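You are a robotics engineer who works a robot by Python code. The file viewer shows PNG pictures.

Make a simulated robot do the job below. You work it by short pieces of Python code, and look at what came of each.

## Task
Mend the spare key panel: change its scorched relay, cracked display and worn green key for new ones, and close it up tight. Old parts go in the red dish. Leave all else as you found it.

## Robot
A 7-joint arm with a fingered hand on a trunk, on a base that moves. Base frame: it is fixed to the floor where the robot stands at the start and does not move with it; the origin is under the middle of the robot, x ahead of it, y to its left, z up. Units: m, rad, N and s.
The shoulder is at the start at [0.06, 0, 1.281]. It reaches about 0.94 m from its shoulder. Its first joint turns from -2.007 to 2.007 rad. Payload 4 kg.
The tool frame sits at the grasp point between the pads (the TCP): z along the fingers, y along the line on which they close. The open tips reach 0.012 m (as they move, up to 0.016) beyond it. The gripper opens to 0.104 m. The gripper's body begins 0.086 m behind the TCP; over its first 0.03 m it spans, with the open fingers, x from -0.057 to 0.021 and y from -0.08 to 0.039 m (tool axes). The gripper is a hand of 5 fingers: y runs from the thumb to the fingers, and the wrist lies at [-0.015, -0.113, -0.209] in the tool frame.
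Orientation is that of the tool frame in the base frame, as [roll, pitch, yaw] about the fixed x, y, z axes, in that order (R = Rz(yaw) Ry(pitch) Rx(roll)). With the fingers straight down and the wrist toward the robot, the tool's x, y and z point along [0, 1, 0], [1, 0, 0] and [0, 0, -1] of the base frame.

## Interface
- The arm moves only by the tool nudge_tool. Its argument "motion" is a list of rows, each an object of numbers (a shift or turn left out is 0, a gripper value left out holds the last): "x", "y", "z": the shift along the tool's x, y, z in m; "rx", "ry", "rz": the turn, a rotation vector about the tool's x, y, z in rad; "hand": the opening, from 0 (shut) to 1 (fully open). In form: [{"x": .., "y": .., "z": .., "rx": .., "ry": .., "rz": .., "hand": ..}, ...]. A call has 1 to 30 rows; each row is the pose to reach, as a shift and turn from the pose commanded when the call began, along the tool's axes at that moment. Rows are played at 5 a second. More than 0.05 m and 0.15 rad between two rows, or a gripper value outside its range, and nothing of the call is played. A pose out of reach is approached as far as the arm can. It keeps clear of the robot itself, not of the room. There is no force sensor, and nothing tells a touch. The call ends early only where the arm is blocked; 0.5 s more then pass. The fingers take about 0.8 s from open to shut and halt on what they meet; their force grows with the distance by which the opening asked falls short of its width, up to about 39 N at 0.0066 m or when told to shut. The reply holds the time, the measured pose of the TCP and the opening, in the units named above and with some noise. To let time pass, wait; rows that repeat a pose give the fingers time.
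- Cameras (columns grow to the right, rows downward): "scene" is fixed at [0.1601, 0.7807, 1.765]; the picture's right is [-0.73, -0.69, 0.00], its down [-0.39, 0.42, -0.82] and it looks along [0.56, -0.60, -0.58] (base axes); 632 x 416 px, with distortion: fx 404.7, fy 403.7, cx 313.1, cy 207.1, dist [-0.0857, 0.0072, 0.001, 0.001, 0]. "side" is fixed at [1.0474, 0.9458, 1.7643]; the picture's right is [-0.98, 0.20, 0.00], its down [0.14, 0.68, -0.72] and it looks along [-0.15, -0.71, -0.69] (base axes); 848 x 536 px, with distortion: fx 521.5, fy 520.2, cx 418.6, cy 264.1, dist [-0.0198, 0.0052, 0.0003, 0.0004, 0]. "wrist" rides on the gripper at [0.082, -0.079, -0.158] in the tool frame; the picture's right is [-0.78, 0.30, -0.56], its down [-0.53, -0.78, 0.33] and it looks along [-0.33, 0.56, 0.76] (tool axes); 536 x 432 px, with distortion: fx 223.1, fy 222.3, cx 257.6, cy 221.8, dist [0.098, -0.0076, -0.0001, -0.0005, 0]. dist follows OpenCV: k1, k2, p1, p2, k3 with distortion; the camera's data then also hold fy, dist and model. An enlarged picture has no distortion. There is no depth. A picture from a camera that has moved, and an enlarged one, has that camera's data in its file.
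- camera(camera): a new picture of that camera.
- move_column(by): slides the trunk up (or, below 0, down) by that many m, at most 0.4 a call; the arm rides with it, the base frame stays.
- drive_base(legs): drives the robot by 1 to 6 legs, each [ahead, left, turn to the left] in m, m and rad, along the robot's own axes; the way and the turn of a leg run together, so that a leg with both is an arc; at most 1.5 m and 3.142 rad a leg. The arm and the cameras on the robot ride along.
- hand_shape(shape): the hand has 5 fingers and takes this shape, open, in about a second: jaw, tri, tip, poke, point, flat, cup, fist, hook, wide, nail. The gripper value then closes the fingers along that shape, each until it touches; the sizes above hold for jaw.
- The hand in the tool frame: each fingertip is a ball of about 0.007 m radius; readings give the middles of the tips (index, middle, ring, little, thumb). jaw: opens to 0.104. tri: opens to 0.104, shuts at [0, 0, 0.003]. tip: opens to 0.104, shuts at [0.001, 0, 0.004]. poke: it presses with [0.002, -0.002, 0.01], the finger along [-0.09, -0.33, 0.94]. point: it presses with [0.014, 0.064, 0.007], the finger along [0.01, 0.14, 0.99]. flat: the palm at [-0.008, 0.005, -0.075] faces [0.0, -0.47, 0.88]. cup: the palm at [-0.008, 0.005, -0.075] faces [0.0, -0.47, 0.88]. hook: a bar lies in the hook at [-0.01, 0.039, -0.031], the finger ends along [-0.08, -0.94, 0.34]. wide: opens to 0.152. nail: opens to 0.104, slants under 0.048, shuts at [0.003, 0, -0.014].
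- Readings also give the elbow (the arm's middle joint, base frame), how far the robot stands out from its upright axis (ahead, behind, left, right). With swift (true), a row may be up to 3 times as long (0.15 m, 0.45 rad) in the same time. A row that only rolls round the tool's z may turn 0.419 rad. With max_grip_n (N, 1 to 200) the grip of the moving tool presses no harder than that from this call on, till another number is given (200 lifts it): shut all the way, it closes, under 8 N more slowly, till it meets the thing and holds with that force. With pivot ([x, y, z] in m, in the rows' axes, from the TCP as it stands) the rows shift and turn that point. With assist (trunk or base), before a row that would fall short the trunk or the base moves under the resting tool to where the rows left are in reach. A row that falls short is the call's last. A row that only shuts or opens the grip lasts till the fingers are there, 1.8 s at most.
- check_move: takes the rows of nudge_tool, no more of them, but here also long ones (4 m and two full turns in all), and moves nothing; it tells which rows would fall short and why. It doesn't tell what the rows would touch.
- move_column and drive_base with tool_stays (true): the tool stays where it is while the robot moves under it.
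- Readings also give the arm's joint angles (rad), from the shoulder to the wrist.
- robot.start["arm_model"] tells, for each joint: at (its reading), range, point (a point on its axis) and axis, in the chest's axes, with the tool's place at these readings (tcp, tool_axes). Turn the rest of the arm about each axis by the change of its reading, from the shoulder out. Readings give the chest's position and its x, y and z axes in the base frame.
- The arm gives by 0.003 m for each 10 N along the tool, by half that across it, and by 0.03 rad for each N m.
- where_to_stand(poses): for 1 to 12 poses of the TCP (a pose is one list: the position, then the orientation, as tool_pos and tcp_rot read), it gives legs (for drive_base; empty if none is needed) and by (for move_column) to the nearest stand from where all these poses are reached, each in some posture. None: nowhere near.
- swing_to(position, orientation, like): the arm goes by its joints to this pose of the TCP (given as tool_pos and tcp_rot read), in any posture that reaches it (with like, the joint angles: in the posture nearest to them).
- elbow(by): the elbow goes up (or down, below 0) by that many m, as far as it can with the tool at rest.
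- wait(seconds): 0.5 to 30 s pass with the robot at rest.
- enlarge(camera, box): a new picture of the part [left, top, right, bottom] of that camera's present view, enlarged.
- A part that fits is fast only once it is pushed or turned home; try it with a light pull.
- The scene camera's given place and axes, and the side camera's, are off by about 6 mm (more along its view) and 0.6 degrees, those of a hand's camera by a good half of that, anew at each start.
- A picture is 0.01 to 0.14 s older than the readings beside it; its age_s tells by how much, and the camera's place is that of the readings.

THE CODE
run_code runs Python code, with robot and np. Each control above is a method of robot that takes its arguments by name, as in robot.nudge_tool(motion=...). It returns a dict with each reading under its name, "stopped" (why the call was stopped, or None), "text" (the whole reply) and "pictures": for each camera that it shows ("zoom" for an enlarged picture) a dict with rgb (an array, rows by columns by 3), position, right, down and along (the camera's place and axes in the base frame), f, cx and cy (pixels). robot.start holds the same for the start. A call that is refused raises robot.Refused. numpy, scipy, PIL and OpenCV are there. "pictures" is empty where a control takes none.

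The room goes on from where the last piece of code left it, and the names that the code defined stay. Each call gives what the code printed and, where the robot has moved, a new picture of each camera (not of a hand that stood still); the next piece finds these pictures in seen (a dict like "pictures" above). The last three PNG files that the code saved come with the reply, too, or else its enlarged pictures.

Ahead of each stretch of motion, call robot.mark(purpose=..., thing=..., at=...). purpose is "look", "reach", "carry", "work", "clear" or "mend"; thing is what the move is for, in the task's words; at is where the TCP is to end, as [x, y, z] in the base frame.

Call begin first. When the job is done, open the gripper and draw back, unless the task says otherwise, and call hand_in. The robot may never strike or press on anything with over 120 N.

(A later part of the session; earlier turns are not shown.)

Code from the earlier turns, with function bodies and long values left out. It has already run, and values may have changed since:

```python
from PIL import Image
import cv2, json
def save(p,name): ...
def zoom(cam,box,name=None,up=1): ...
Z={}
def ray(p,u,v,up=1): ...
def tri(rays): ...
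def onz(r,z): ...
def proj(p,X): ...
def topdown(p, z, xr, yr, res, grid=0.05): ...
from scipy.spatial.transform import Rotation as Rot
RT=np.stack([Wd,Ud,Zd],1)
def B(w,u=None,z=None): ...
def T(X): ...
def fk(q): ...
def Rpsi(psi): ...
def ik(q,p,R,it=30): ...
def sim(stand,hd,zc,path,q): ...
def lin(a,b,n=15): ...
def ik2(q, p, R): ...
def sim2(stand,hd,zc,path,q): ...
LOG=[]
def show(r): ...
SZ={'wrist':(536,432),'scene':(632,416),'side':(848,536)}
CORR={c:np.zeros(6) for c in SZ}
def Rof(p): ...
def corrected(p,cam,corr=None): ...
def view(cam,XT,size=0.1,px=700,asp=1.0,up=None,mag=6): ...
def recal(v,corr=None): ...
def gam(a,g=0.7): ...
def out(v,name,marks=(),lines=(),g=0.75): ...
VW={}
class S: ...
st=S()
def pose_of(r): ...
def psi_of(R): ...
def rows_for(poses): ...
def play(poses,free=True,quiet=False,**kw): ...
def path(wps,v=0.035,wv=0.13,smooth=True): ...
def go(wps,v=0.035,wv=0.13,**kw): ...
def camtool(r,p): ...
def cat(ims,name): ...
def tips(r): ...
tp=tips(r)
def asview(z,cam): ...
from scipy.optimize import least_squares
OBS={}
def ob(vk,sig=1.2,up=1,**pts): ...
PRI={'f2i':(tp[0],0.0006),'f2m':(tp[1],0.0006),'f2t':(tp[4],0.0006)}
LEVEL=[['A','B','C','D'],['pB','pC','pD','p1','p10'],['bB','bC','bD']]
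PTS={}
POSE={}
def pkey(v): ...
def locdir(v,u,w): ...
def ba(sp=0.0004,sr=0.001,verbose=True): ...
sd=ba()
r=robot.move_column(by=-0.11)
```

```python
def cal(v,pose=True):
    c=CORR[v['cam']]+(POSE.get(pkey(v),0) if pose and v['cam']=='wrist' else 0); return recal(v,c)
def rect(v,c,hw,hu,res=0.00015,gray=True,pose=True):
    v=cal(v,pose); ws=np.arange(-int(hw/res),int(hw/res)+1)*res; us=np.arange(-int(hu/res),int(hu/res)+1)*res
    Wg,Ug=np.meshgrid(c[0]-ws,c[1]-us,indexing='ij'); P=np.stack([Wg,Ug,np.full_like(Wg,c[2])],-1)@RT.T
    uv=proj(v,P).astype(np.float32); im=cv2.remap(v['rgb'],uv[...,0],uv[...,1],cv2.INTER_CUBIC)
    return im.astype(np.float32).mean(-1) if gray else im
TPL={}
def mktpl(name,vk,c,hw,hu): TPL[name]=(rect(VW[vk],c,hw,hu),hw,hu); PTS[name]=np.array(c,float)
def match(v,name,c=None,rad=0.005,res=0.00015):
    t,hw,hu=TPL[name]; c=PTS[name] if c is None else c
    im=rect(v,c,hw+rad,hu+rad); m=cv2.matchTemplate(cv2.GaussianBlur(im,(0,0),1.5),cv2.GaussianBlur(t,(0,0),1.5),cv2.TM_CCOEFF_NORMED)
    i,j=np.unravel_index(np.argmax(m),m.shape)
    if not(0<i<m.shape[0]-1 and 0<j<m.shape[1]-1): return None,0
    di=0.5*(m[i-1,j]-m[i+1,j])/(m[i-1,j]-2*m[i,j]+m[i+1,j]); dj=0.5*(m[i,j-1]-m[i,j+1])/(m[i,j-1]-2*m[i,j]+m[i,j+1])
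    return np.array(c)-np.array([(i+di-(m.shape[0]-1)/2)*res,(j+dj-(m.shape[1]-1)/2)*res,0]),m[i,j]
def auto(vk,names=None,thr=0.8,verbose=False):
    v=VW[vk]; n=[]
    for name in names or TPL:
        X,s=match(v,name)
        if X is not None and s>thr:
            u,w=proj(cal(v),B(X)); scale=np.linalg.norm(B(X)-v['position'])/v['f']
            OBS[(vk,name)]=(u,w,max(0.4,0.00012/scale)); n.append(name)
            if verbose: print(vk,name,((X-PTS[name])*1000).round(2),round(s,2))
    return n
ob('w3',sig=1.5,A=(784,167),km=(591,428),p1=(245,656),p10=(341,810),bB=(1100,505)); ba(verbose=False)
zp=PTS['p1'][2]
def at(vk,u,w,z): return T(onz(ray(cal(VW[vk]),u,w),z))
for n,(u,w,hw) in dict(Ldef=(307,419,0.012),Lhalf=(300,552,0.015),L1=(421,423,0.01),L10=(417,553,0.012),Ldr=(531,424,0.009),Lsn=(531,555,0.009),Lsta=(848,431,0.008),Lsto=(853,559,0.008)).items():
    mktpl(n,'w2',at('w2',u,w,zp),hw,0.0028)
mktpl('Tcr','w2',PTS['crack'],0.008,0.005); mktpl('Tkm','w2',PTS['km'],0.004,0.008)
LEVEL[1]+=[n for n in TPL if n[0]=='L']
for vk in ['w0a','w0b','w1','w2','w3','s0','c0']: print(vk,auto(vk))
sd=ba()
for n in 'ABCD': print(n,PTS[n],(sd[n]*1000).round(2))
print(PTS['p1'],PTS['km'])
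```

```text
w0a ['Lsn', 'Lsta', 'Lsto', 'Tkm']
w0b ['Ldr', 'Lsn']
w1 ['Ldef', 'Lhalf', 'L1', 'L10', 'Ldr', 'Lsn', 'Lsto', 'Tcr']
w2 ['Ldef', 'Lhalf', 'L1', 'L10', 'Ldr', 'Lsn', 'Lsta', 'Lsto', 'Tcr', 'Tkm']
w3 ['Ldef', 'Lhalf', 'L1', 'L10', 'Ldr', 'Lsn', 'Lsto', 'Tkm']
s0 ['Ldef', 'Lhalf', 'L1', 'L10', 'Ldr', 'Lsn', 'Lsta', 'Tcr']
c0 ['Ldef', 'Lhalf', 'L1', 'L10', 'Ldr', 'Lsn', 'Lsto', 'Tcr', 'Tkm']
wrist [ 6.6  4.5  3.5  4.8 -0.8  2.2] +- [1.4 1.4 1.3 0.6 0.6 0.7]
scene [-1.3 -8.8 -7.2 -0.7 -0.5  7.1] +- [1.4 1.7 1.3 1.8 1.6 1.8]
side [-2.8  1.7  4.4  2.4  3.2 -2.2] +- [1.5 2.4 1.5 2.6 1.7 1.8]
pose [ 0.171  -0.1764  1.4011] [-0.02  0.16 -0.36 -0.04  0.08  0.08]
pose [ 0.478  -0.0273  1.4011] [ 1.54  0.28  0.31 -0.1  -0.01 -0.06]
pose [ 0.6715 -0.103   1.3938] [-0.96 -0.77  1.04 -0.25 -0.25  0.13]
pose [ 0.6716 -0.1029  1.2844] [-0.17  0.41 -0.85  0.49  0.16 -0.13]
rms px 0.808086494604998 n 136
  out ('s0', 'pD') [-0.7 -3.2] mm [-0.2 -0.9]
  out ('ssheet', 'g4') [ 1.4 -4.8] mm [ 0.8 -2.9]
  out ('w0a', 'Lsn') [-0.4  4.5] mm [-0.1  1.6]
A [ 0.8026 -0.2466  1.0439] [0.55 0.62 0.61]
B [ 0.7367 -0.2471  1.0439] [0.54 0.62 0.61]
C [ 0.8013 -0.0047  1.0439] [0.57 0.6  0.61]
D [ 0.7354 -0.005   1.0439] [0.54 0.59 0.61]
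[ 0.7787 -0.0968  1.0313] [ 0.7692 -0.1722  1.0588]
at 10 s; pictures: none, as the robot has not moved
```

```python
def circ(c,r,n=48): a=np.linspace(0,2*np.pi,n+1); return [np.array(c)+[r*np.cos(t),r*np.sin(t),0] for t in a]
def rectl(c,lw,lu,a=0):
    e1=np.array([np.cos(a),np.sin(a),0]);e2=np.array([-np.sin(a),np.cos(a),0])
    return [np.array(c)+s*lw/2*e1+t*lu/2*e2 for s,t in [(1,1),(1,-1),(-1,-1),(-1,1),(1,1)]]
def boxl(c,lw,lu,h,a=0):
    t=rectl(c,lw,lu,a); b=[p-[0,0,h] for p in t]; return [t,b]+[[p,q] for p,q in zip(t[:4],b[:4])]
def crop(v,X,size,px=600,marks=(),lines=(),g=0.7,pose=True,asp=1.0):
    v=cal(v,pose); c=proj(v,B(X)); s=size*v['f']/np.linalg.norm(B(X)-v['position'])/px; Wp=int(px*asp)
    q=dict(v); q['f']=v['f']/s; q['cx']=(v['cx']-c[0])/s+(Wp-1)/2; q['cy']=(v['cy']-c[1])/s+(px-1)/2
    M=np.array([[s,0,c[0]-s*(Wp-1)/2],[0,s,c[1]-s*(px-1)/2]])
    q['rgb']=cv2.warpAffine(v['rgb'],M,(Wp,px),flags=cv2.INTER_CUBIC|cv2.WARP_INVERSE_MAP)
    a=np.ascontiguousarray(gam(q['rgb'],g))
    for L in lines: cv2.polylines(a,[np.round(proj(q,np.array(L)@RT.T)*16).astype(np.int32)],False,(0,255,255),1,cv2.LINE_AA,4)
    for m in marks:
        u,w=proj(q,B(m)); cv2.drawMarker(a,(int(round(u)),int(round(w))),(255,0,255),cv2.MARKER_CROSS,11)
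    im=Image.fromarray(a); im.v=q; return im
def grid(ims,name,nc=2):
    w=max(i.width for i in ims);h=max(i.height for i in ims); o=Image.new('RGB',(w*nc,h*((len(ims)+nc-1)//nc)))
    for k,i in enumerate(ims): o.paste(i,((k%nc)*w,(k//nc)*h))
    o.save(name)
PA=0.0055
kc=at('w3',633,404,1.0588); print(kc, at('w2',766,467,1.0588), at('s0',462,287,1.0588), at('c0',611,246,1.0588))
gk=T(tri([ray(cal(VW['w3']),746,288),ray(cal(VW['w2']),906,425),ray(cal(VW['s0']),322,302),ray(cal(VW['w0a']),288,191)])[0]); print('gk',gk)
def L_all():
    L=[circ(kc,0.017),circ(kc-[0,0,0.018],0.017),circ([kc[0],kc[1],1.0393],0.021),circ([kc[0],kc[1],zp],0.021)]
    for n in 'ABCD': L+=[circ(PTS[n]-[0,0,0.0025],0.0115),circ([*PTS[n][:2],zp],0.0115),circ(PTS[n],0.0015)]
    L+=boxl(gk,0.030,0.013,gk[2]-zp,PA)
    return L
zp=PTS['p1'][2]
grid([crop(VW[k],(0.775,-0.21,1.04),0.11,700,lines=L_all()) for k in ('w3','w2','s0','c0')],'a.png')
grid([crop(VW[k],PTS['D']-[0,0,0.008],0.05,500,lines=L_all()) for k in ('w1','w2','s0','c0')]+[crop(VW[k],PTS['B']-[0,0,0.008],0.05,500,lines=L_all()) for k in ('w1','w0a')],'b.png',3)
```

```text
[ 0.7687 -0.1814  1.0588] [ 0.7686 -0.1817  1.0588] [ 0.7698 -0.1811  1.0588] [ 0.7687 -0.1808  1.0588]
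gk [ 0.7871 -0.225   1.0363]
at 10 s; pictures: a.png, b.png
```

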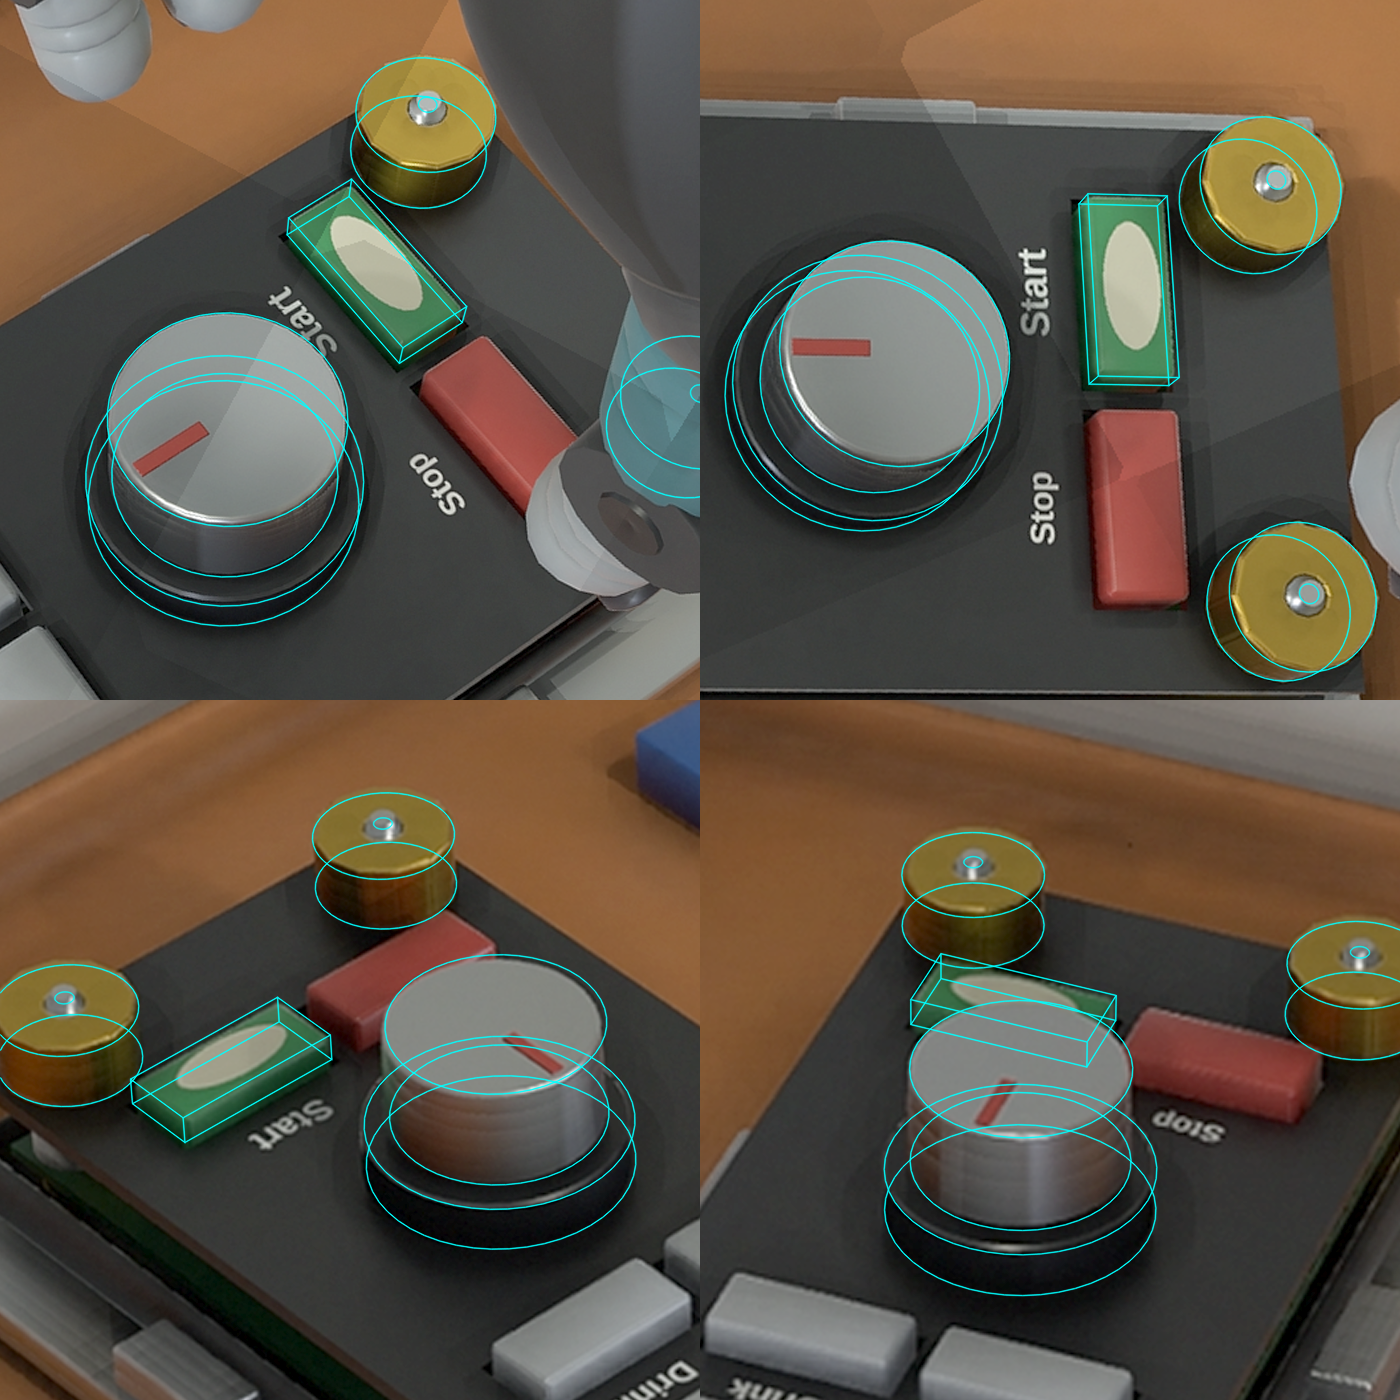

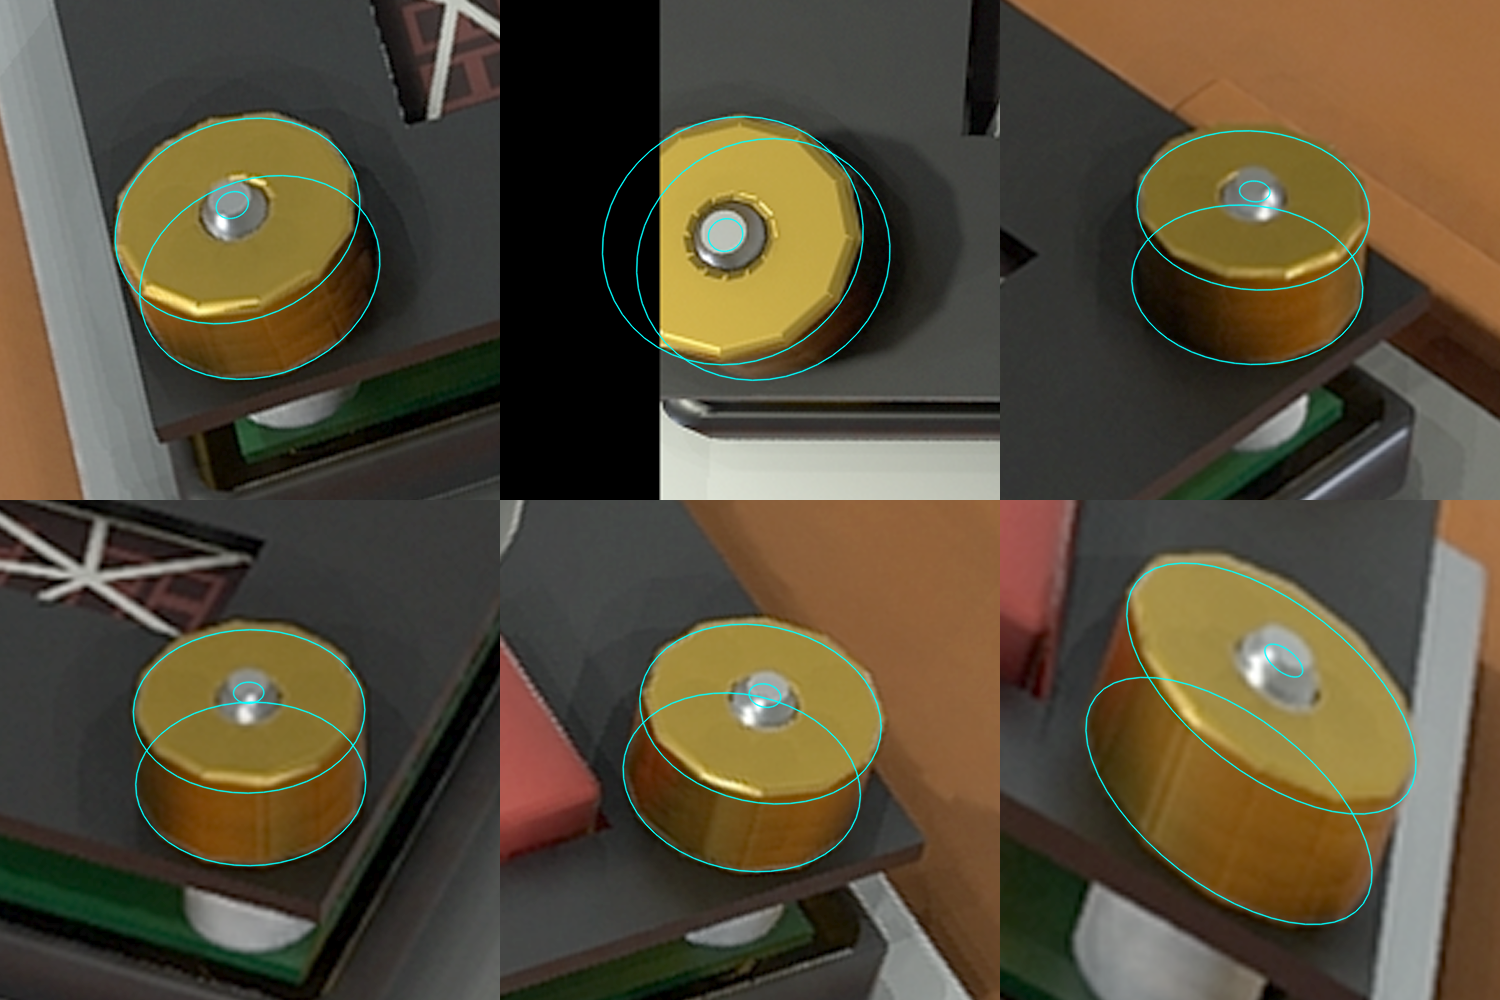

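```python
MOUNT=[camtool(rr,p) for rr,p in [(robot.start,robot.start['pictures']['wrist']),(LOG[1],VW['w1']['raw']),(LOG[2],VW['w2']['raw'])]]
MT=np.mean([m[0] for m in MOUNT],0); MR=Rot.from_matrix([m[1] for m in MOUNT]).mean().as_matrix()
def tool_from(raw):
    R=Rof(raw)@MR.T; return T(np.array(raw['position'])-R@MT),R
def now(add=True):
    raw=robot.camera(camera='wrist')['pictures']['wrist']; p,R=tool_from(raw)
    pr,Rr=pose_of(st.last)
    if add and np.linalg.norm(pr-p)<0.0015: MOUNT.append(camtool(st.last,raw))
    print('   cam-tool',p,'psi %.4f'%psi_of(R),'tilt',T(R[:,2])[:2],'vs cmd mm',((p-st.p)*1000).round(1),'vs reading',((p-pr)*1000).round(1))
    return p,R
def sync():
    st.p,st.R=now()
def tcp_for(c,psi,off): return np.array(c)-T(Rpsi(psi)@np.array(off))
sync()
KN=np.array([0.7689,-0.1813,1.0588])
tg=tcp_for([KN[0],KN[1],1.0505],0,[-0.0005,0.0003,0.0035]); print(tg)
robot.mark(purpose='reach',thing='knob',at=B(tg).tolist())
r=go([(tg+[0,0,0.03],0.0,0.52),(tg+[0,0,0.008],0.0,0.47,0.015),(tg,0.0,0.47,0.008)]); print(r['fingertips'])
p,R=now()
def tips_now(p,R,r=None): return np.array([p+T(R@np.array(t)) for t in (r or st.last)['fingertips']])[[0,1,4]]
def look(tag,X,size=0.08,cams=('wrist','scene','side'),px=600):
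    for c in cams: VW[tag+c[:2]]=view(c,X,size,px if c=='wrist' else min(px,int(size/0.00025)),1.0)
    return [VW[tag+c[:2]] for c in cams]
vs=look('k1',KN-[0,0,0.005],0.10,px=700)
grid([crop(v,KN-[0,0,0.005],0.09,600,marks=tips_now(p,R),lines=[circ(KN,0.017)]) for v in vs],'a.png',3)
```

```text
cam-tool [ 0.7517 -0.1838  1.1247] psi -0.0009 tilt [-0.0006  0.0013] vs cmd mm [-3.3 -0.8 -0.3] vs reading [ 0.2  0.1 -2.2]
[ 0.7686 -0.1808  1.054 ]
t=11.3 T [ 0.7694 -0.1815  1.055 ] psi 0.0002 tilt [-0.0026 -0.    ] gap 0.0471 stop None q [ 0.77  0.35  0.13  1.67  0.55  0.67 -1.02]
   err mm [ 0.8 -0.7  1. ] mrad [-0.   2.6  0.2]
[[0.0073, 0.0318, 0.0035], [-0.0084, 0.031, 0.0038], [-0.025, -0.0062, -0.0555], [-0.0372, -0.0085, -0.0621], [0.0002, -0.0317, 0.0029]]
   cam-tool [ 0.7702 -0.1798  1.054 ] psi 0.0013 tilt [-0.0018 -0.0005] vs cmd mm [1.6 1.  0. ] vs reading [ 0.8  1.7 -1. ]
at 11 s; pictures: scene, wrist, side, a.png
```

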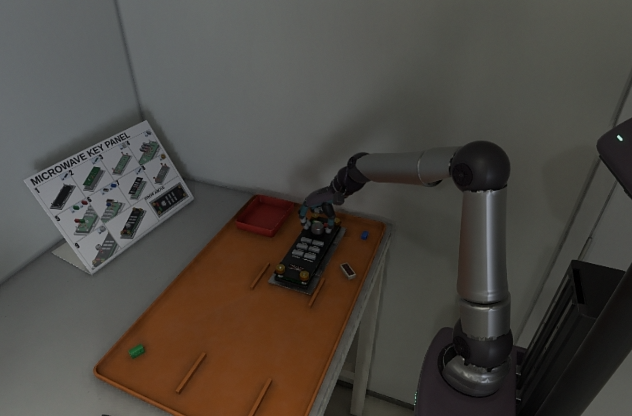

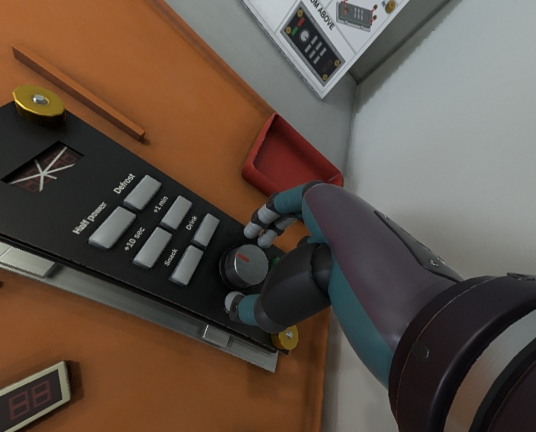

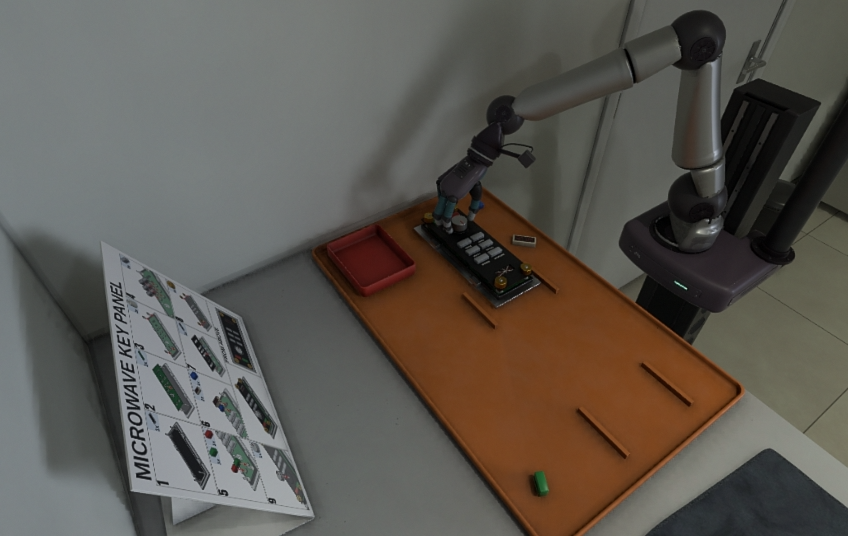

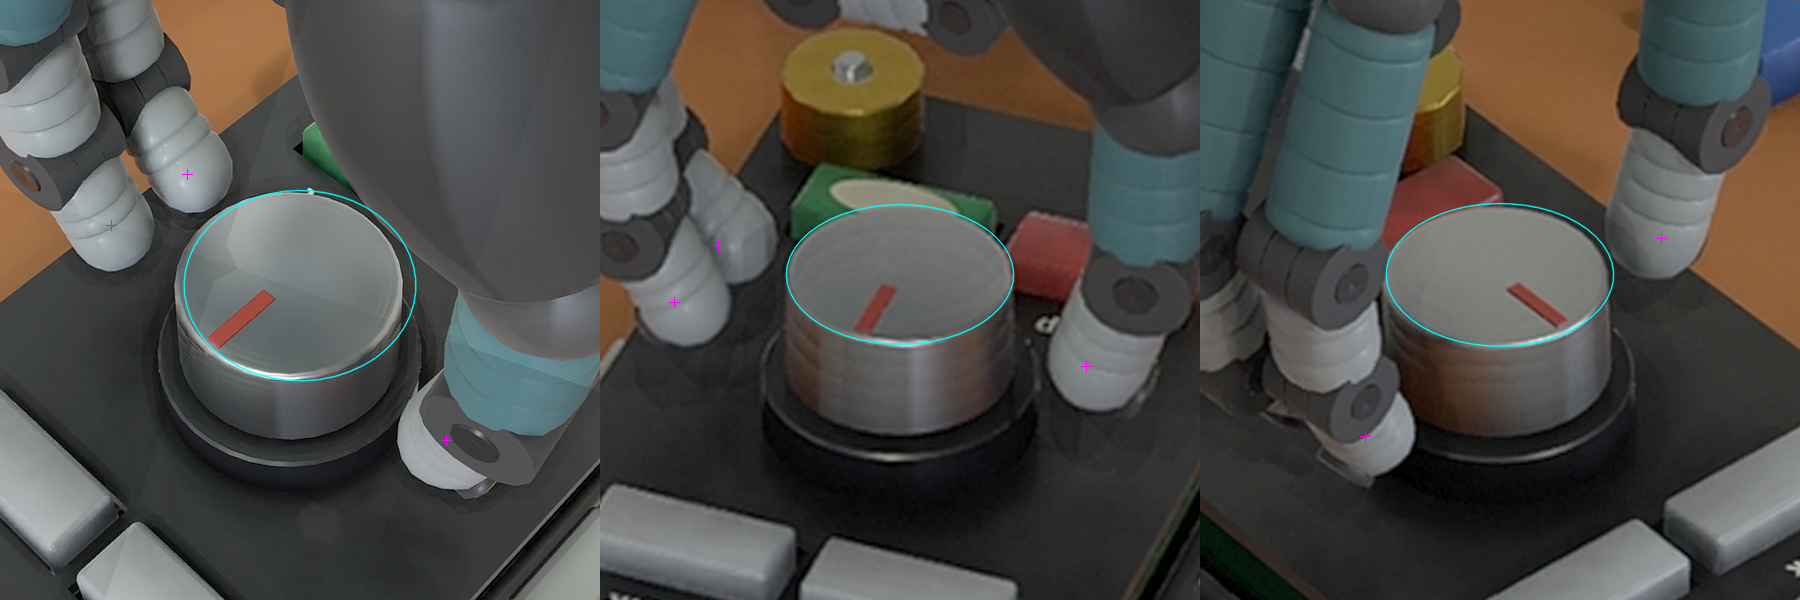

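```python
def raw_from(p,R):
    Rc=R@MR; return {'position':B(p)+R@MT,'right':Rc[:,0],'down':Rc[:,1],'along':Rc[:,2]}
FUSE={}
def fused(raw,r):
    p1,R1=tool_from(raw); p2,R2=pose_of(r)
    w=0.65 if np.linalg.norm(p1-p2)<0.003 else 0.3
    return raw_from(p1*(1-w)+p2*w,Rot.from_matrix([R1,R2]).mean().as_matrix())
# swap the stored wrist poses for fused ones
for keys,rr in [(['w0','w0a','w0b'],robot.start),(['w1','w1d','w1r','w1sheet'],LOG[1]),(['w2','w2sheet','w2h'],LOG[2]),(['k1wr'],st.last)]:
    for k in keys: VW[k]['raw']=fused(VW[k]['raw'],rr)
_view=view
def view(cam,XT,*a,**k):
    v=_view(cam,XT,*a,**k)
    if cam=='wrist': v['raw']=fused(v['raw'],st.last)
    return v
def ob_tip(vk,name,uv,tool_xyz,sig=2.0,sp=0.0005):
    v=dict(VW[vk]); v.pop('rgb'); v['raw']=raw_from(np.zeros(3),np.eye(3)); v['nopose']=True; VW[vk+'#']=v
    OBS[(vk+'#',name)]=(uv[0],uv[1],sig); PRI[name]=(T(np.array(tool_xyz)),sp)
for n,i in (('i',0),('m',1),('t',4)):
    o=OBS.pop(('w2h','f2'+n)); ob_tip('w2h','t2'+n,o[:2],LOG[2]['fingertips'][i],o[2])
import inspect
def ba(sp=0.0005,sr=0.0012,verbose=True):
    from scipy.sparse import lil_matrix
    names=sorted({n for _,n in OBS}); cnt={n:0 for n in names}
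    for k in OBS: cnt[k[1]]+=1
    names=[n for n in names if cnt[n]>1 or n in PRI]
    obs=[(k,o) for k,o in OBS.items() if k[1] in names]
    hasp=lambda v: v['cam']=='wrist' and not v.get('nopose')
    cams=list(SZ); pk=sorted({pkey(VW[k[0]]) for k,_ in obs if hasp(VW[k[0]])})
    for n in names:
        if n not in PTS: PTS[n]=PRI[n][0] if n in PRI else T(tri([ray(cal(VW[k[0]]),o[0],o[1]) for k,o in obs if k[1]==n])[0])
    x0=np.r_[np.concatenate([CORR[c] for c in cams]),np.concatenate([POSE.get(k,np.zeros(6)) for k in pk]),np.concatenate([PTS[n] for n in names])]
    ci=np.array([cams.index(VW[k[0]]['cam']) for k,_ in obs]); pi=np.array([pk.index(pkey(VW[k[0]])) if hasp(VW[k[0]]) else len(pk) for k,_ in obs]); ni=np.array([names.index(k[1]) for k,_ in obs])
    Rr=np.array([Rof(VW[k[0]]['raw']) for k,_ in obs]); Pr=np.array([VW[k[0]]['raw']['position'] for k,_ in obs]); Rl=np.array([VW[k[0]]['Rloc'] for k,_ in obs])
    F=np.array([[VW[k[0]][a] for a in ('f','cx','cy')] for k,_ in obs]); UV=np.array([o for _,o in obs])
    tc=-MR.T@MT   # the TCP in the camera's frame
    pr=[(names.index(n),)+PRI[n] for n in names if n in PRI]; lv=[[names.index(n) for n in g if n in names] for g in LEVEL]
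    def res(x,raw=False):
        C=x[:18].reshape(3,6); Pn=np.r_[x[18:18+6*len(pk)].reshape(-1,6),np.zeros((1,6))]; X=x[18+6*len(pk):].reshape(-1,3)
        c=C[ci]+Pn[pi]; d=np.einsum('nji,nj->ni',Rr,X[ni]@RT.T-Pr)-c[:,3:]
        d=Rot.from_rotvec(-c[:,:3]).apply(d); d=np.einsum('nji,nj->ni',Rl,d)
        e=d[:,:2]/d[:,2:]*F[:,:1]+F[:,1:]-UV[:,:2]
        if raw: return e,d[:,2]/F[:,0]
        o=[(e/UV[:,2:]).ravel()]
        for i,cn in enumerate(cams): o.append(C[i]/(np.r_[[0.006]*3,[0.004]*3] if cn=='wrist' else np.r_[[0.01]*3,[0.008]*3]))
        o.append((Pn[:-1,:3]/sr).ravel()); o.append(((Pn[:-1,3:]+np.cross(Pn[:-1,:3],tc))/sp).ravel())
        for i,x_,s_ in pr: o.append((X[i]-x_)/s_)
        for g in lv:
            if len(g)>1: o.append((X[g,2]-X[g,2].mean())/0.0001)
        return np.concatenate(o)
    s=least_squares(res,x0,x_scale=0.001,loss='soft_l1',f_scale=2.0,max_nfev=25); x=s.x
    for i,c in enumerate(cams): CORR[c]=x[6*i:6*i+6]
    for i,k in enumerate(pk): POSE[k]=x[18+6*i:24+6*i]
    for i,n in enumerate(names): PTS[n]=x[18+6*len(pk)+3*i:][:3]
    e,sc=res(x,True); sd=np.sqrt(np.diag(np.linalg.inv(s.jac.T@s.jac)))
    if verbose:
        for i,c in enumerate(cams): print(c,(CORR[c]*1000).round(1),'+-',(sd[6*i:6*i+6]*1000).round(1))
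        Pn=np.array([POSE[k] for k in pk]); print('pose rms mrad',(Pn[:,:3].std(0)*1000).round(2),'mm',((Pn[:,3:]+np.cross(Pn[:,:3],tc)).std(0)*1000).round(2))
        print('rms px',np.sqrt((e**2).mean()),'n',len(obs))
        for (k,o),ee,s_ in zip(obs,e,sc):
            if np.linalg.norm(ee)>4*o[2]: print('  out',k,ee.round(1),'mm',(ee*s_*1000).round(1))
    return {n:sd[18+6*len(pk)+3*i:][:3] for i,n in enumerate(names)}
def tool_true(v):
    c=cal(v); Rm=MR@Rot.from_rotvec(CORR['wrist'][:3]).as_matrix(); tm=MT+MR@CORR['wrist'][3:]
    Rc=Rof(c)@v['Rloc'].T; R=Rc@Rm.T; return T(c['position']-R@tm),R
ACTIVE=list(TPL); NLOC=[0]
def locate(names=None,keep=True,thr=0.8):
    NLOC[0]+=1; tag='L%d_'%NLOC[0]; raw=robot.camera(camera='wrist')['pictures']['wrist']; pc=corrected(raw,'wrist'); ob_=[]
    for n in names or ACTIVE:
        d=B(PTS[n])-pc['position']
        if d@pc['along']<0.05: continue
        u,w=proj(pc,B(PTS[n]))
        if not(8<u<528 and 8<w<424): continue
        if u>310 and w>185 and w>185+(u-320)*0.6 and w<300+(u-310)*1.2: continue   # behind the hand
        sz=2.3*(max(TPL[n][1:3])+0.004); v=view('wrist',PTS[n],sz,int(sz/0.00016)); X,s=match(v,n,rad=0.004)
        if X is not None and s>thr:
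            uv=proj(cal(v),B(X)); ob_.append((n,v,uv))
    if not ob_: print('   locate: nothing seen'); return None
    tc=-MR.T@MT; k=pkey(ob_[0][1])
    def res(x,raw_=False):
        e=[(proj(recal(v,CORR['wrist']+x),B(PTS[n]))-uv) for n,v,uv in ob_]
        if raw_: return np.array(e)
        return np.r_[np.ravel(e)/0.8,x[:3]/0.0015,(x[3:]+np.cross(x[:3],tc))/0.0008]
    s=least_squares(res,np.zeros(6),x_scale=0.001,loss='soft_l1'); POSE[k]=s.x; e=res(s.x,True)
    p,R=tool_true(ob_[0][1])
    for (n,v,uv),ee in zip(ob_,e):
        if keep and np.linalg.norm(ee)<5: v.pop('rgb'); VW[tag+n]=v; OBS[(tag+n,n)]=(uv[0],uv[1],0.8)
    print('   located',p,'psi %.4f'%psi_of(R),'tilt',T(R[:,2])[:2],'vs cmd mm',((p-st.p)*1000).round(1),'vs reading',((p-pose_of(st.last)[0])*1000).round(1),'n',len(ob_),'rms %.1f'%np.sqrt((e**2).mean()))
    st.loc=(p,R); return p,R
POSE.clear(); ba(verbose=False)
locate()
c=crop(VW['k1wr'],KN-[0,0,0.005],0.09,600,pose=False)
ba(); print(tool_true(VW['k1wr'])[0], PTS['Tkm'],[PTS[n] for n in 'ABCD'])
vv=VW['k1wr']; out(vv,'a.png')
```

```text
located [ 0.7692 -0.1811  1.054 ] psi 0.0002 tilt [-0.0023 -0.0002] vs cmd mm [ 0.6 -0.3  0. ] vs reading [-0.2  0.4 -1. ] n 7 rms 0.1
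wrist [ 7.   4.4  4.2  4.6 -0.7  2. ] +- [1.4 1.3 1.4 0.5 0.5 0.7]
scene [-1.4 -8.6 -6.5 -1.1 -0.6  5.9] +- [1.5 1.8 1.3 1.9 1.6 1.8]
side [-2.9  2.7  4.7  1.2  3.3 -3.3] +- [1.5 2.5 1.6 2.7 1.6 1.8]
pose rms mrad [0.29 0.12 0.46] mm [0.35 0.24 0.12]
rms px 0.7925852066750374 n 143
  out ('w0a', 'Lsn') [-0.3  4.4] mm [-0.1  1.5]
[ 0.7693 -0.181   1.0543] [ 0.7693 -0.1719  1.0583] [array([ 0.8027, -0.2463,  1.0439]), array([ 0.7368, -0.2468,  1.0439]), array([ 0.8016, -0.0043,  1.0439]), array([ 0.7356, -0.0045,  1.044 ])]
at 11 s; pictures: a.png
```

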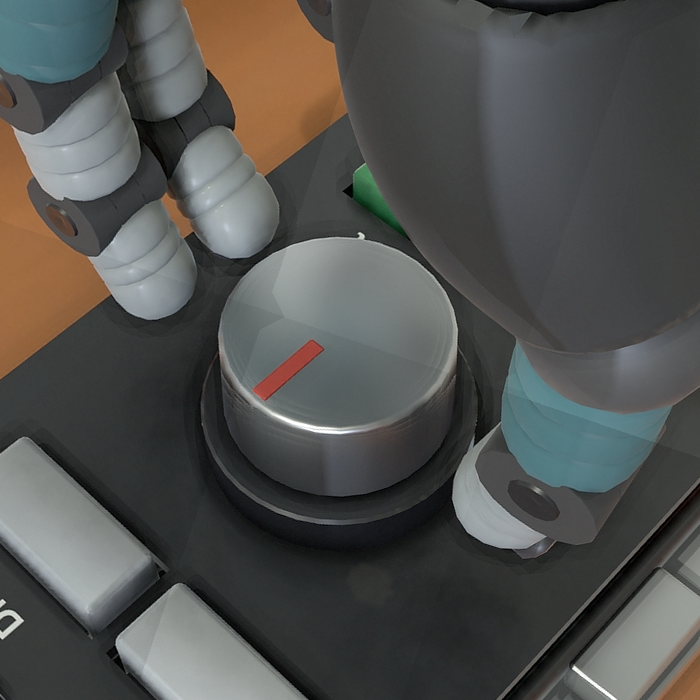

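```python
KN=np.array([0.7690,-0.1810,1.0585])
robot.mark(purpose='work',thing='knob',at=B(st.p+[0,0,0.035]).tolist())
r=play([(st.p,st.R,0.0)],max_grip_n=25); print(r['fingertips'])
KGRIP=locate(); KCMD=st.p.copy()
vs=look('k2',KN-[0,0,0.005],0.08,px=600)
ims=[crop(v,KN-[0,0,0.005],0.07,500,marks=tips_now(*KGRIP),lines=[circ(KN,0.017)]) for v in vs]
r=go([(st.p+[0,0,0.012],st.R,None,0.003),(st.p+[0,0,0.035],st.R,None,0.008)]); print(r['fingertips'])
p,R=locate()
vs=look('k3',KN+[0,0,0.008],0.10,px=700)
ims+=[crop(v,KN+[0,0,0.008],0.1,500,marks=tips_now(p,R),lines=[circ(KN+p-KGRIP[0],0.017)]) for v in vs]
grid(ims,'a.png',3)
```

```text
t=12.9 T [ 0.7691 -0.1805  1.0545] psi 0.0012 tilt [-0.0036  0.001 ] gap 0.027 stop None q [ 0.77  0.35  0.13  1.67  0.55  0.67 -1.01]
   err mm [0.5 0.3 0.5] mrad [1.  3.6 1.2]
[[0.0092, 0.0201, 0.0042], [-0.0089, 0.0207, 0.0036], [-0.0252, -0.0067, -0.059], [-0.0358, -0.007, -0.065], [0.0001, -0.0208, 0.0031]]
   located [ 0.7686 -0.1809  1.0534] psi 0.0006 tilt [-0.0044  0.0006] vs cmd mm [-0.  -0.1 -0.6] vs reading [-0.5 -0.4 -1.1] n 7 rms 0.1
t=14.8 T [ 0.7698 -0.182   1.0895] psi -0.0008 tilt [-0.0016  0.001 ] gap 0.0239 stop None q [ 0.76  0.31  0.11  1.61  0.51  0.76 -0.95]
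   err mm [ 1.2 -1.2  0.5] mrad [ 1.   1.6 -0.8]
[[0.0083, 0.0193, 0.0029], [-0.0092, 0.0189, 0.0039], [-0.0253, -0.0041, -0.0657], [-0.0368, -0.0052, -0.0703], [0.0001, -0.0208, 0.0031]]
   located [ 0.7696 -0.1819  1.0888] psi -0.0002 tilt [-0.0021  0.0003] vs cmd mm [ 1.  -1.1 -0.2] vs reading [-0.2  0.1 -0.7] n 7 rms 0.1
at 15 s; pictures: scene, wrist, side, a.png
```

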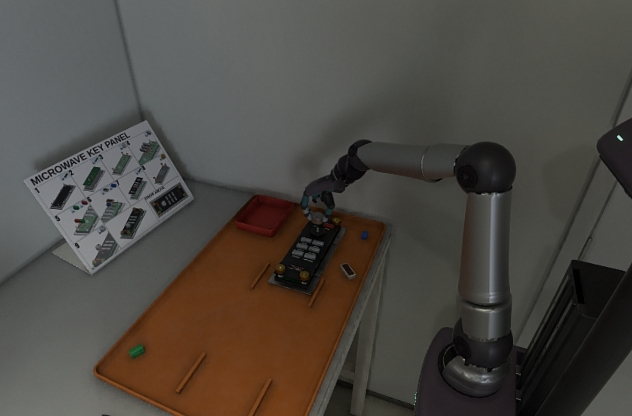

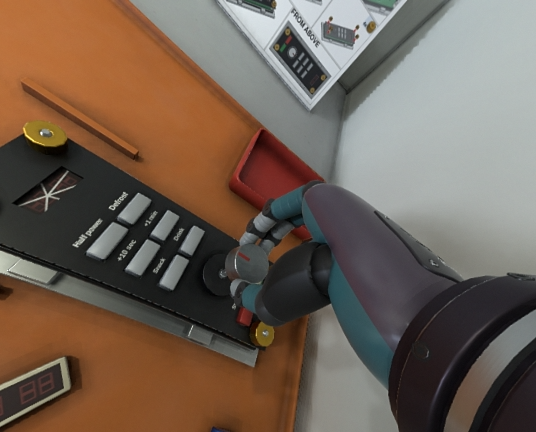

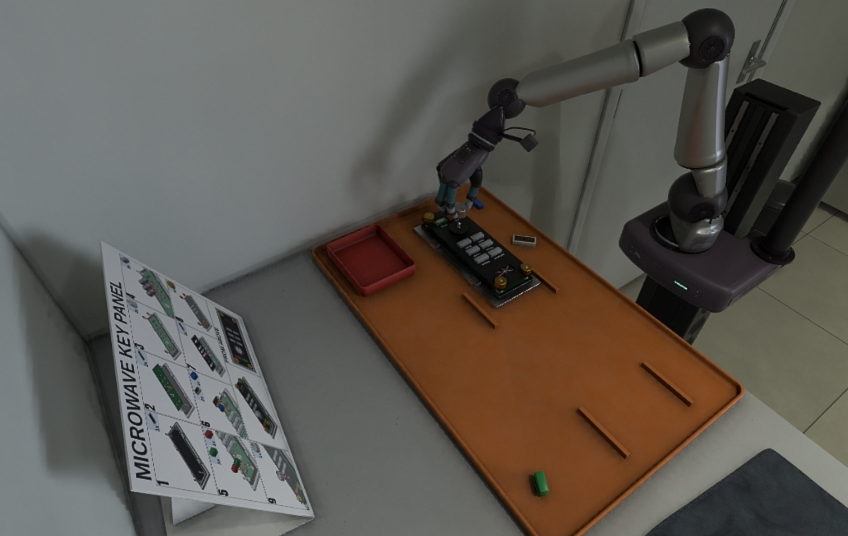

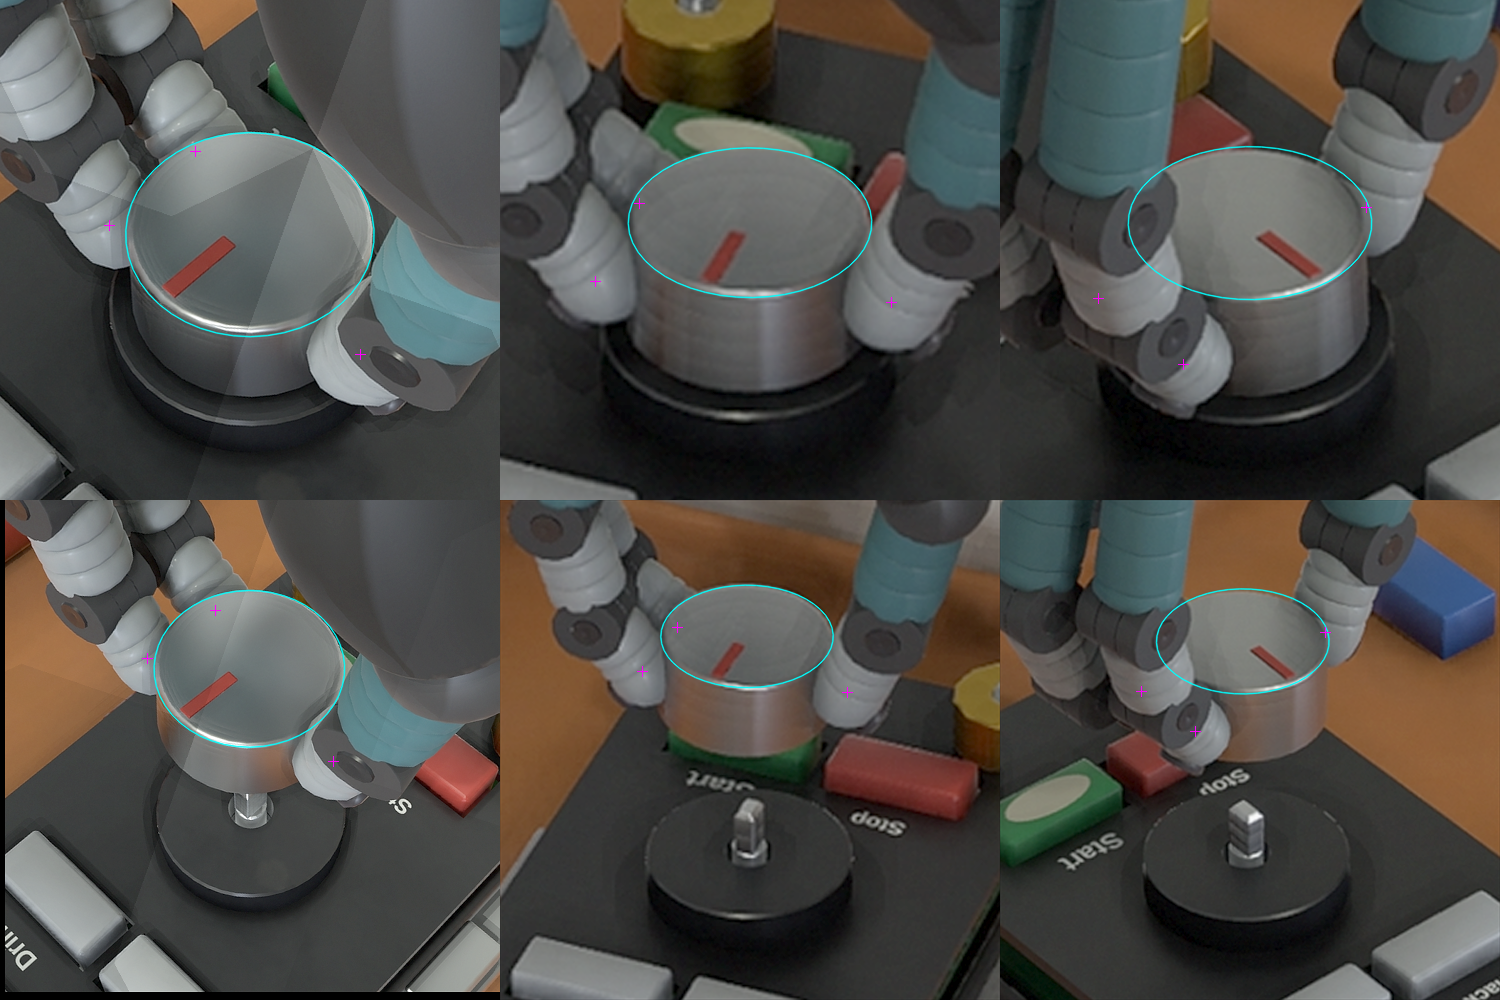

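```python
def tr(*a):
    X,e=tri([ray(cal(VW[k]),u,w) for k,u,w in a]); return T(X),np.round(np.array(e)*1000,2)
print('relay top corners'); 
print(tr(('s0',577,112),('c0',1110,298)),tr(('s0',541,131),('c0',1065,290)),tr(('s0',597,169),('c0',1034,344)),tr(('s0',632,150),('c0',1081,353)))
print('relay bottom',tr(('s0',598,195),('c0',1034,372)),tr(('s0',631,176),('c0',1080,381)))
print('disp top',tr(('s0',871,355),('c0',900,603)),tr(('s0',869,401),('c0',828,623)),tr(('s0',1040,403),('c0',909,736)),tr(('s0',1037,357),('c0',981,713)))
print('disp bottom',tr(('s0',1038,433),('c0',910,767)))
print('rail far',tr(('w1r',520,387),('s3',452,405)))
grid([crop(VW[k],(0.645,-0.115,1.005),0.08,500) for k in ('s0','c0','w1d')]+[crop(VW[k],(KN[0],KN[1],1.045),0.03,500,marks=[(KN[0],KN[1],z) for z in (1.039,1.045,1.05)]) for k in ('k3wr','k3sc','k3si')],'a.png',3)
VW['wall']=view('wrist',(1.2,-0.35,1.0),0.4,700); out(VW['wall'],'b.png',lines=[[(1.0,u,0.994),(1.5,u,0.994)] for u in (-0.33,-0.35)])
```

```text
relay top corners
(array([ 0.6417, -0.2746,  1.0066]), array([0.63, 0.63])) (array([ 0.6561, -0.2758,  1.005 ]), array([0.22, 0.22])) (array([ 0.6573, -0.2474,  1.0055]), array([0.29, 0.29])) (array([ 0.6426, -0.247 ,  1.0062]), array([0.11, 0.11]))
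relay bottom (array([ 0.6565, -0.2478,  0.9943]), array([0.3, 0.3])) (array([ 0.6422, -0.2479,  0.9949]), array([0.03, 0.03]))
disp top (array([ 0.6589, -0.123 ,  1.0056]), array([0.12, 0.12])) (array([ 0.6749, -0.1079,  1.0058]), array([0.37, 0.37])) (array([ 0.6395, -0.0719,  1.0076]), array([0.04, 0.04])) (array([ 0.6242, -0.0874,  1.0073]), array([0.18, 0.18]))
disp bottom (array([ 0.6388, -0.0724,  0.9953]), array([0.16, 0.16]))
rail far (array([0.856 , 0.2665, 1.0016]), array([2.08, 2.08]))
at 15 s; pictures: a.png, b.png
```

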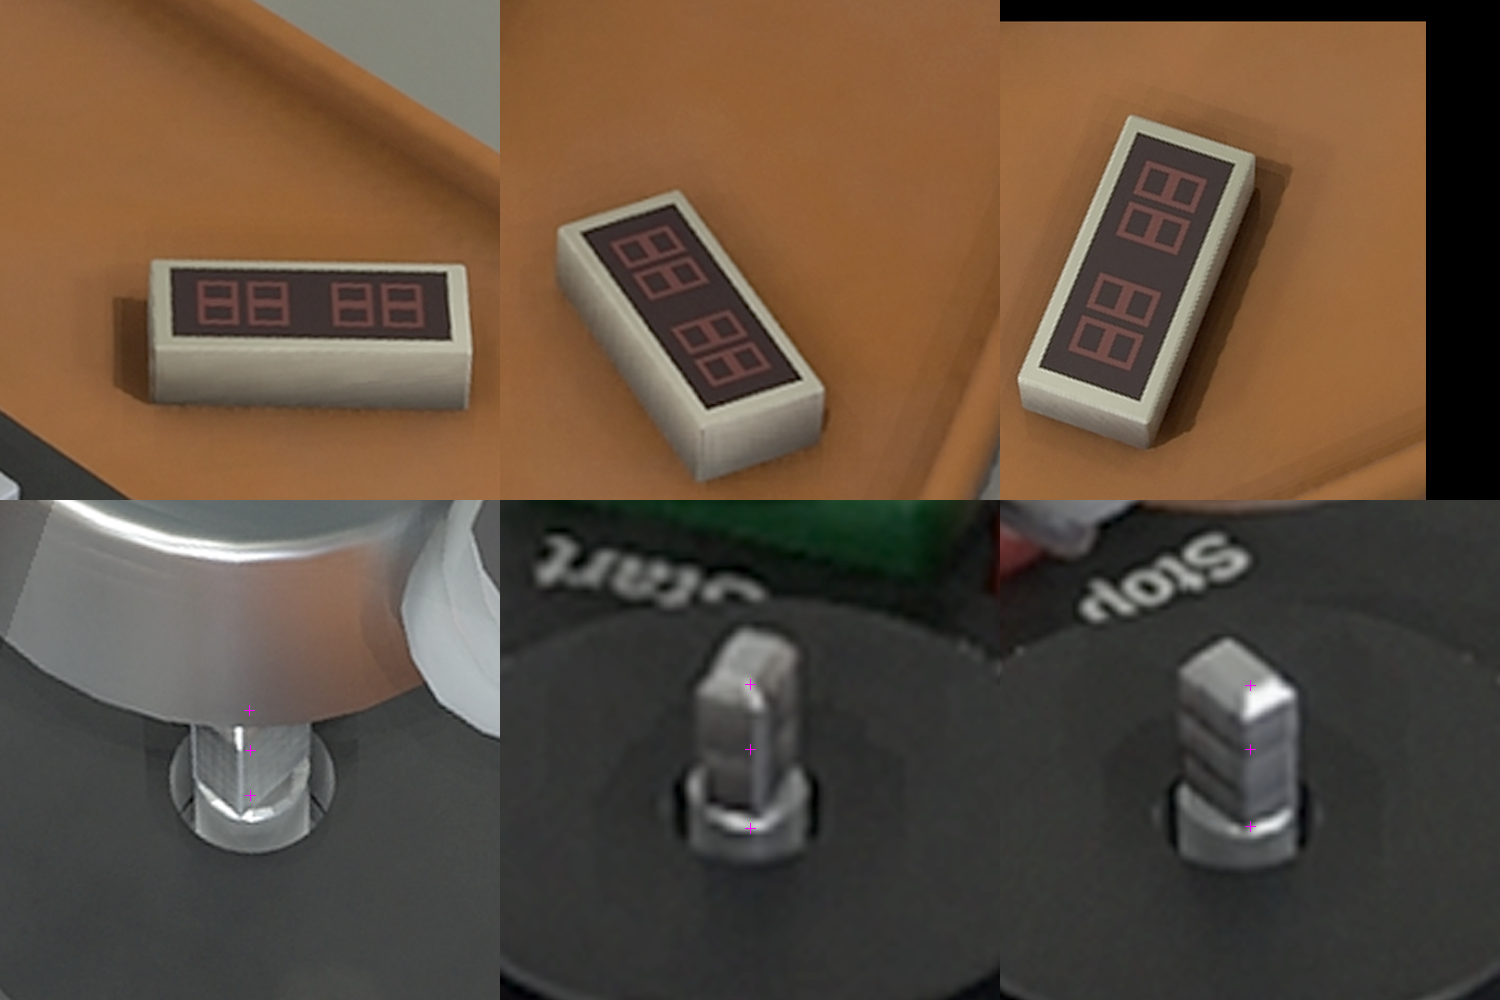

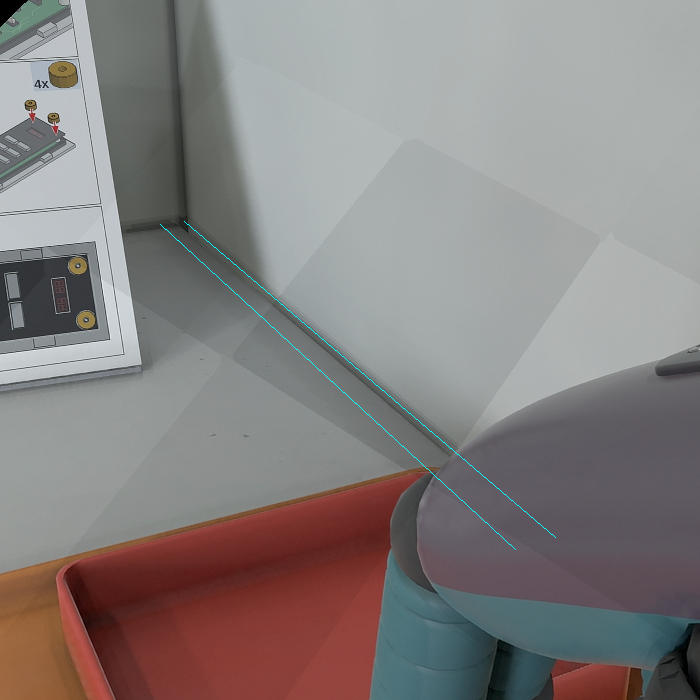

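```python
ZT=0.9947
KP=np.array([0.905,-0.11,ZT+0.0129])
robot.mark(purpose='carry',thing='knob',at=B(KP).tolist())
r=go([((0.86,-0.13,1.085),0.0),((0.895,-0.114,1.06),0.0),(KP+[0,0,0.025],0.0),(KP+[0,0,0.006],0.0,None,0.012),(KP,0.0,None,0.003)])
p,R=locate() or now()
vs=look('k4',KP-[0,0,0.005],0.08,px=600)
ktop=KN+(p-KGRIP[0])
grid([crop(v,KP-[0,0,0.005],0.08,500,marks=tips_now(p,R),lines=[circ(ktop,0.017),circ([*ktop[:2],ZT],0.017)]) for v in vs],'a.png',3); print(ktop)
```

```text
t=17.2 T [ 0.9059 -0.1102  1.0078] psi 0.0012 tilt [-0.0016  0.001 ] gap 0.024 stop None q [ 0.46  0.62  0.1   1.41  0.34  0.54 -0.64]
   err mm [ 0.9 -0.2  0.2] mrad [1.  1.6 1.2]
   locate: nothing seen
   cam-tool [ 0.9057 -0.1088  1.0067] psi -0.0011 tilt [-0.0019  0.0002] vs cmd mm [ 0.7  1.2 -0.9] vs reading [-0.2  1.4 -1.1]
[ 0.9061 -0.1089  1.0118]
at 17 s; pictures: scene, wrist, side, a.png
```

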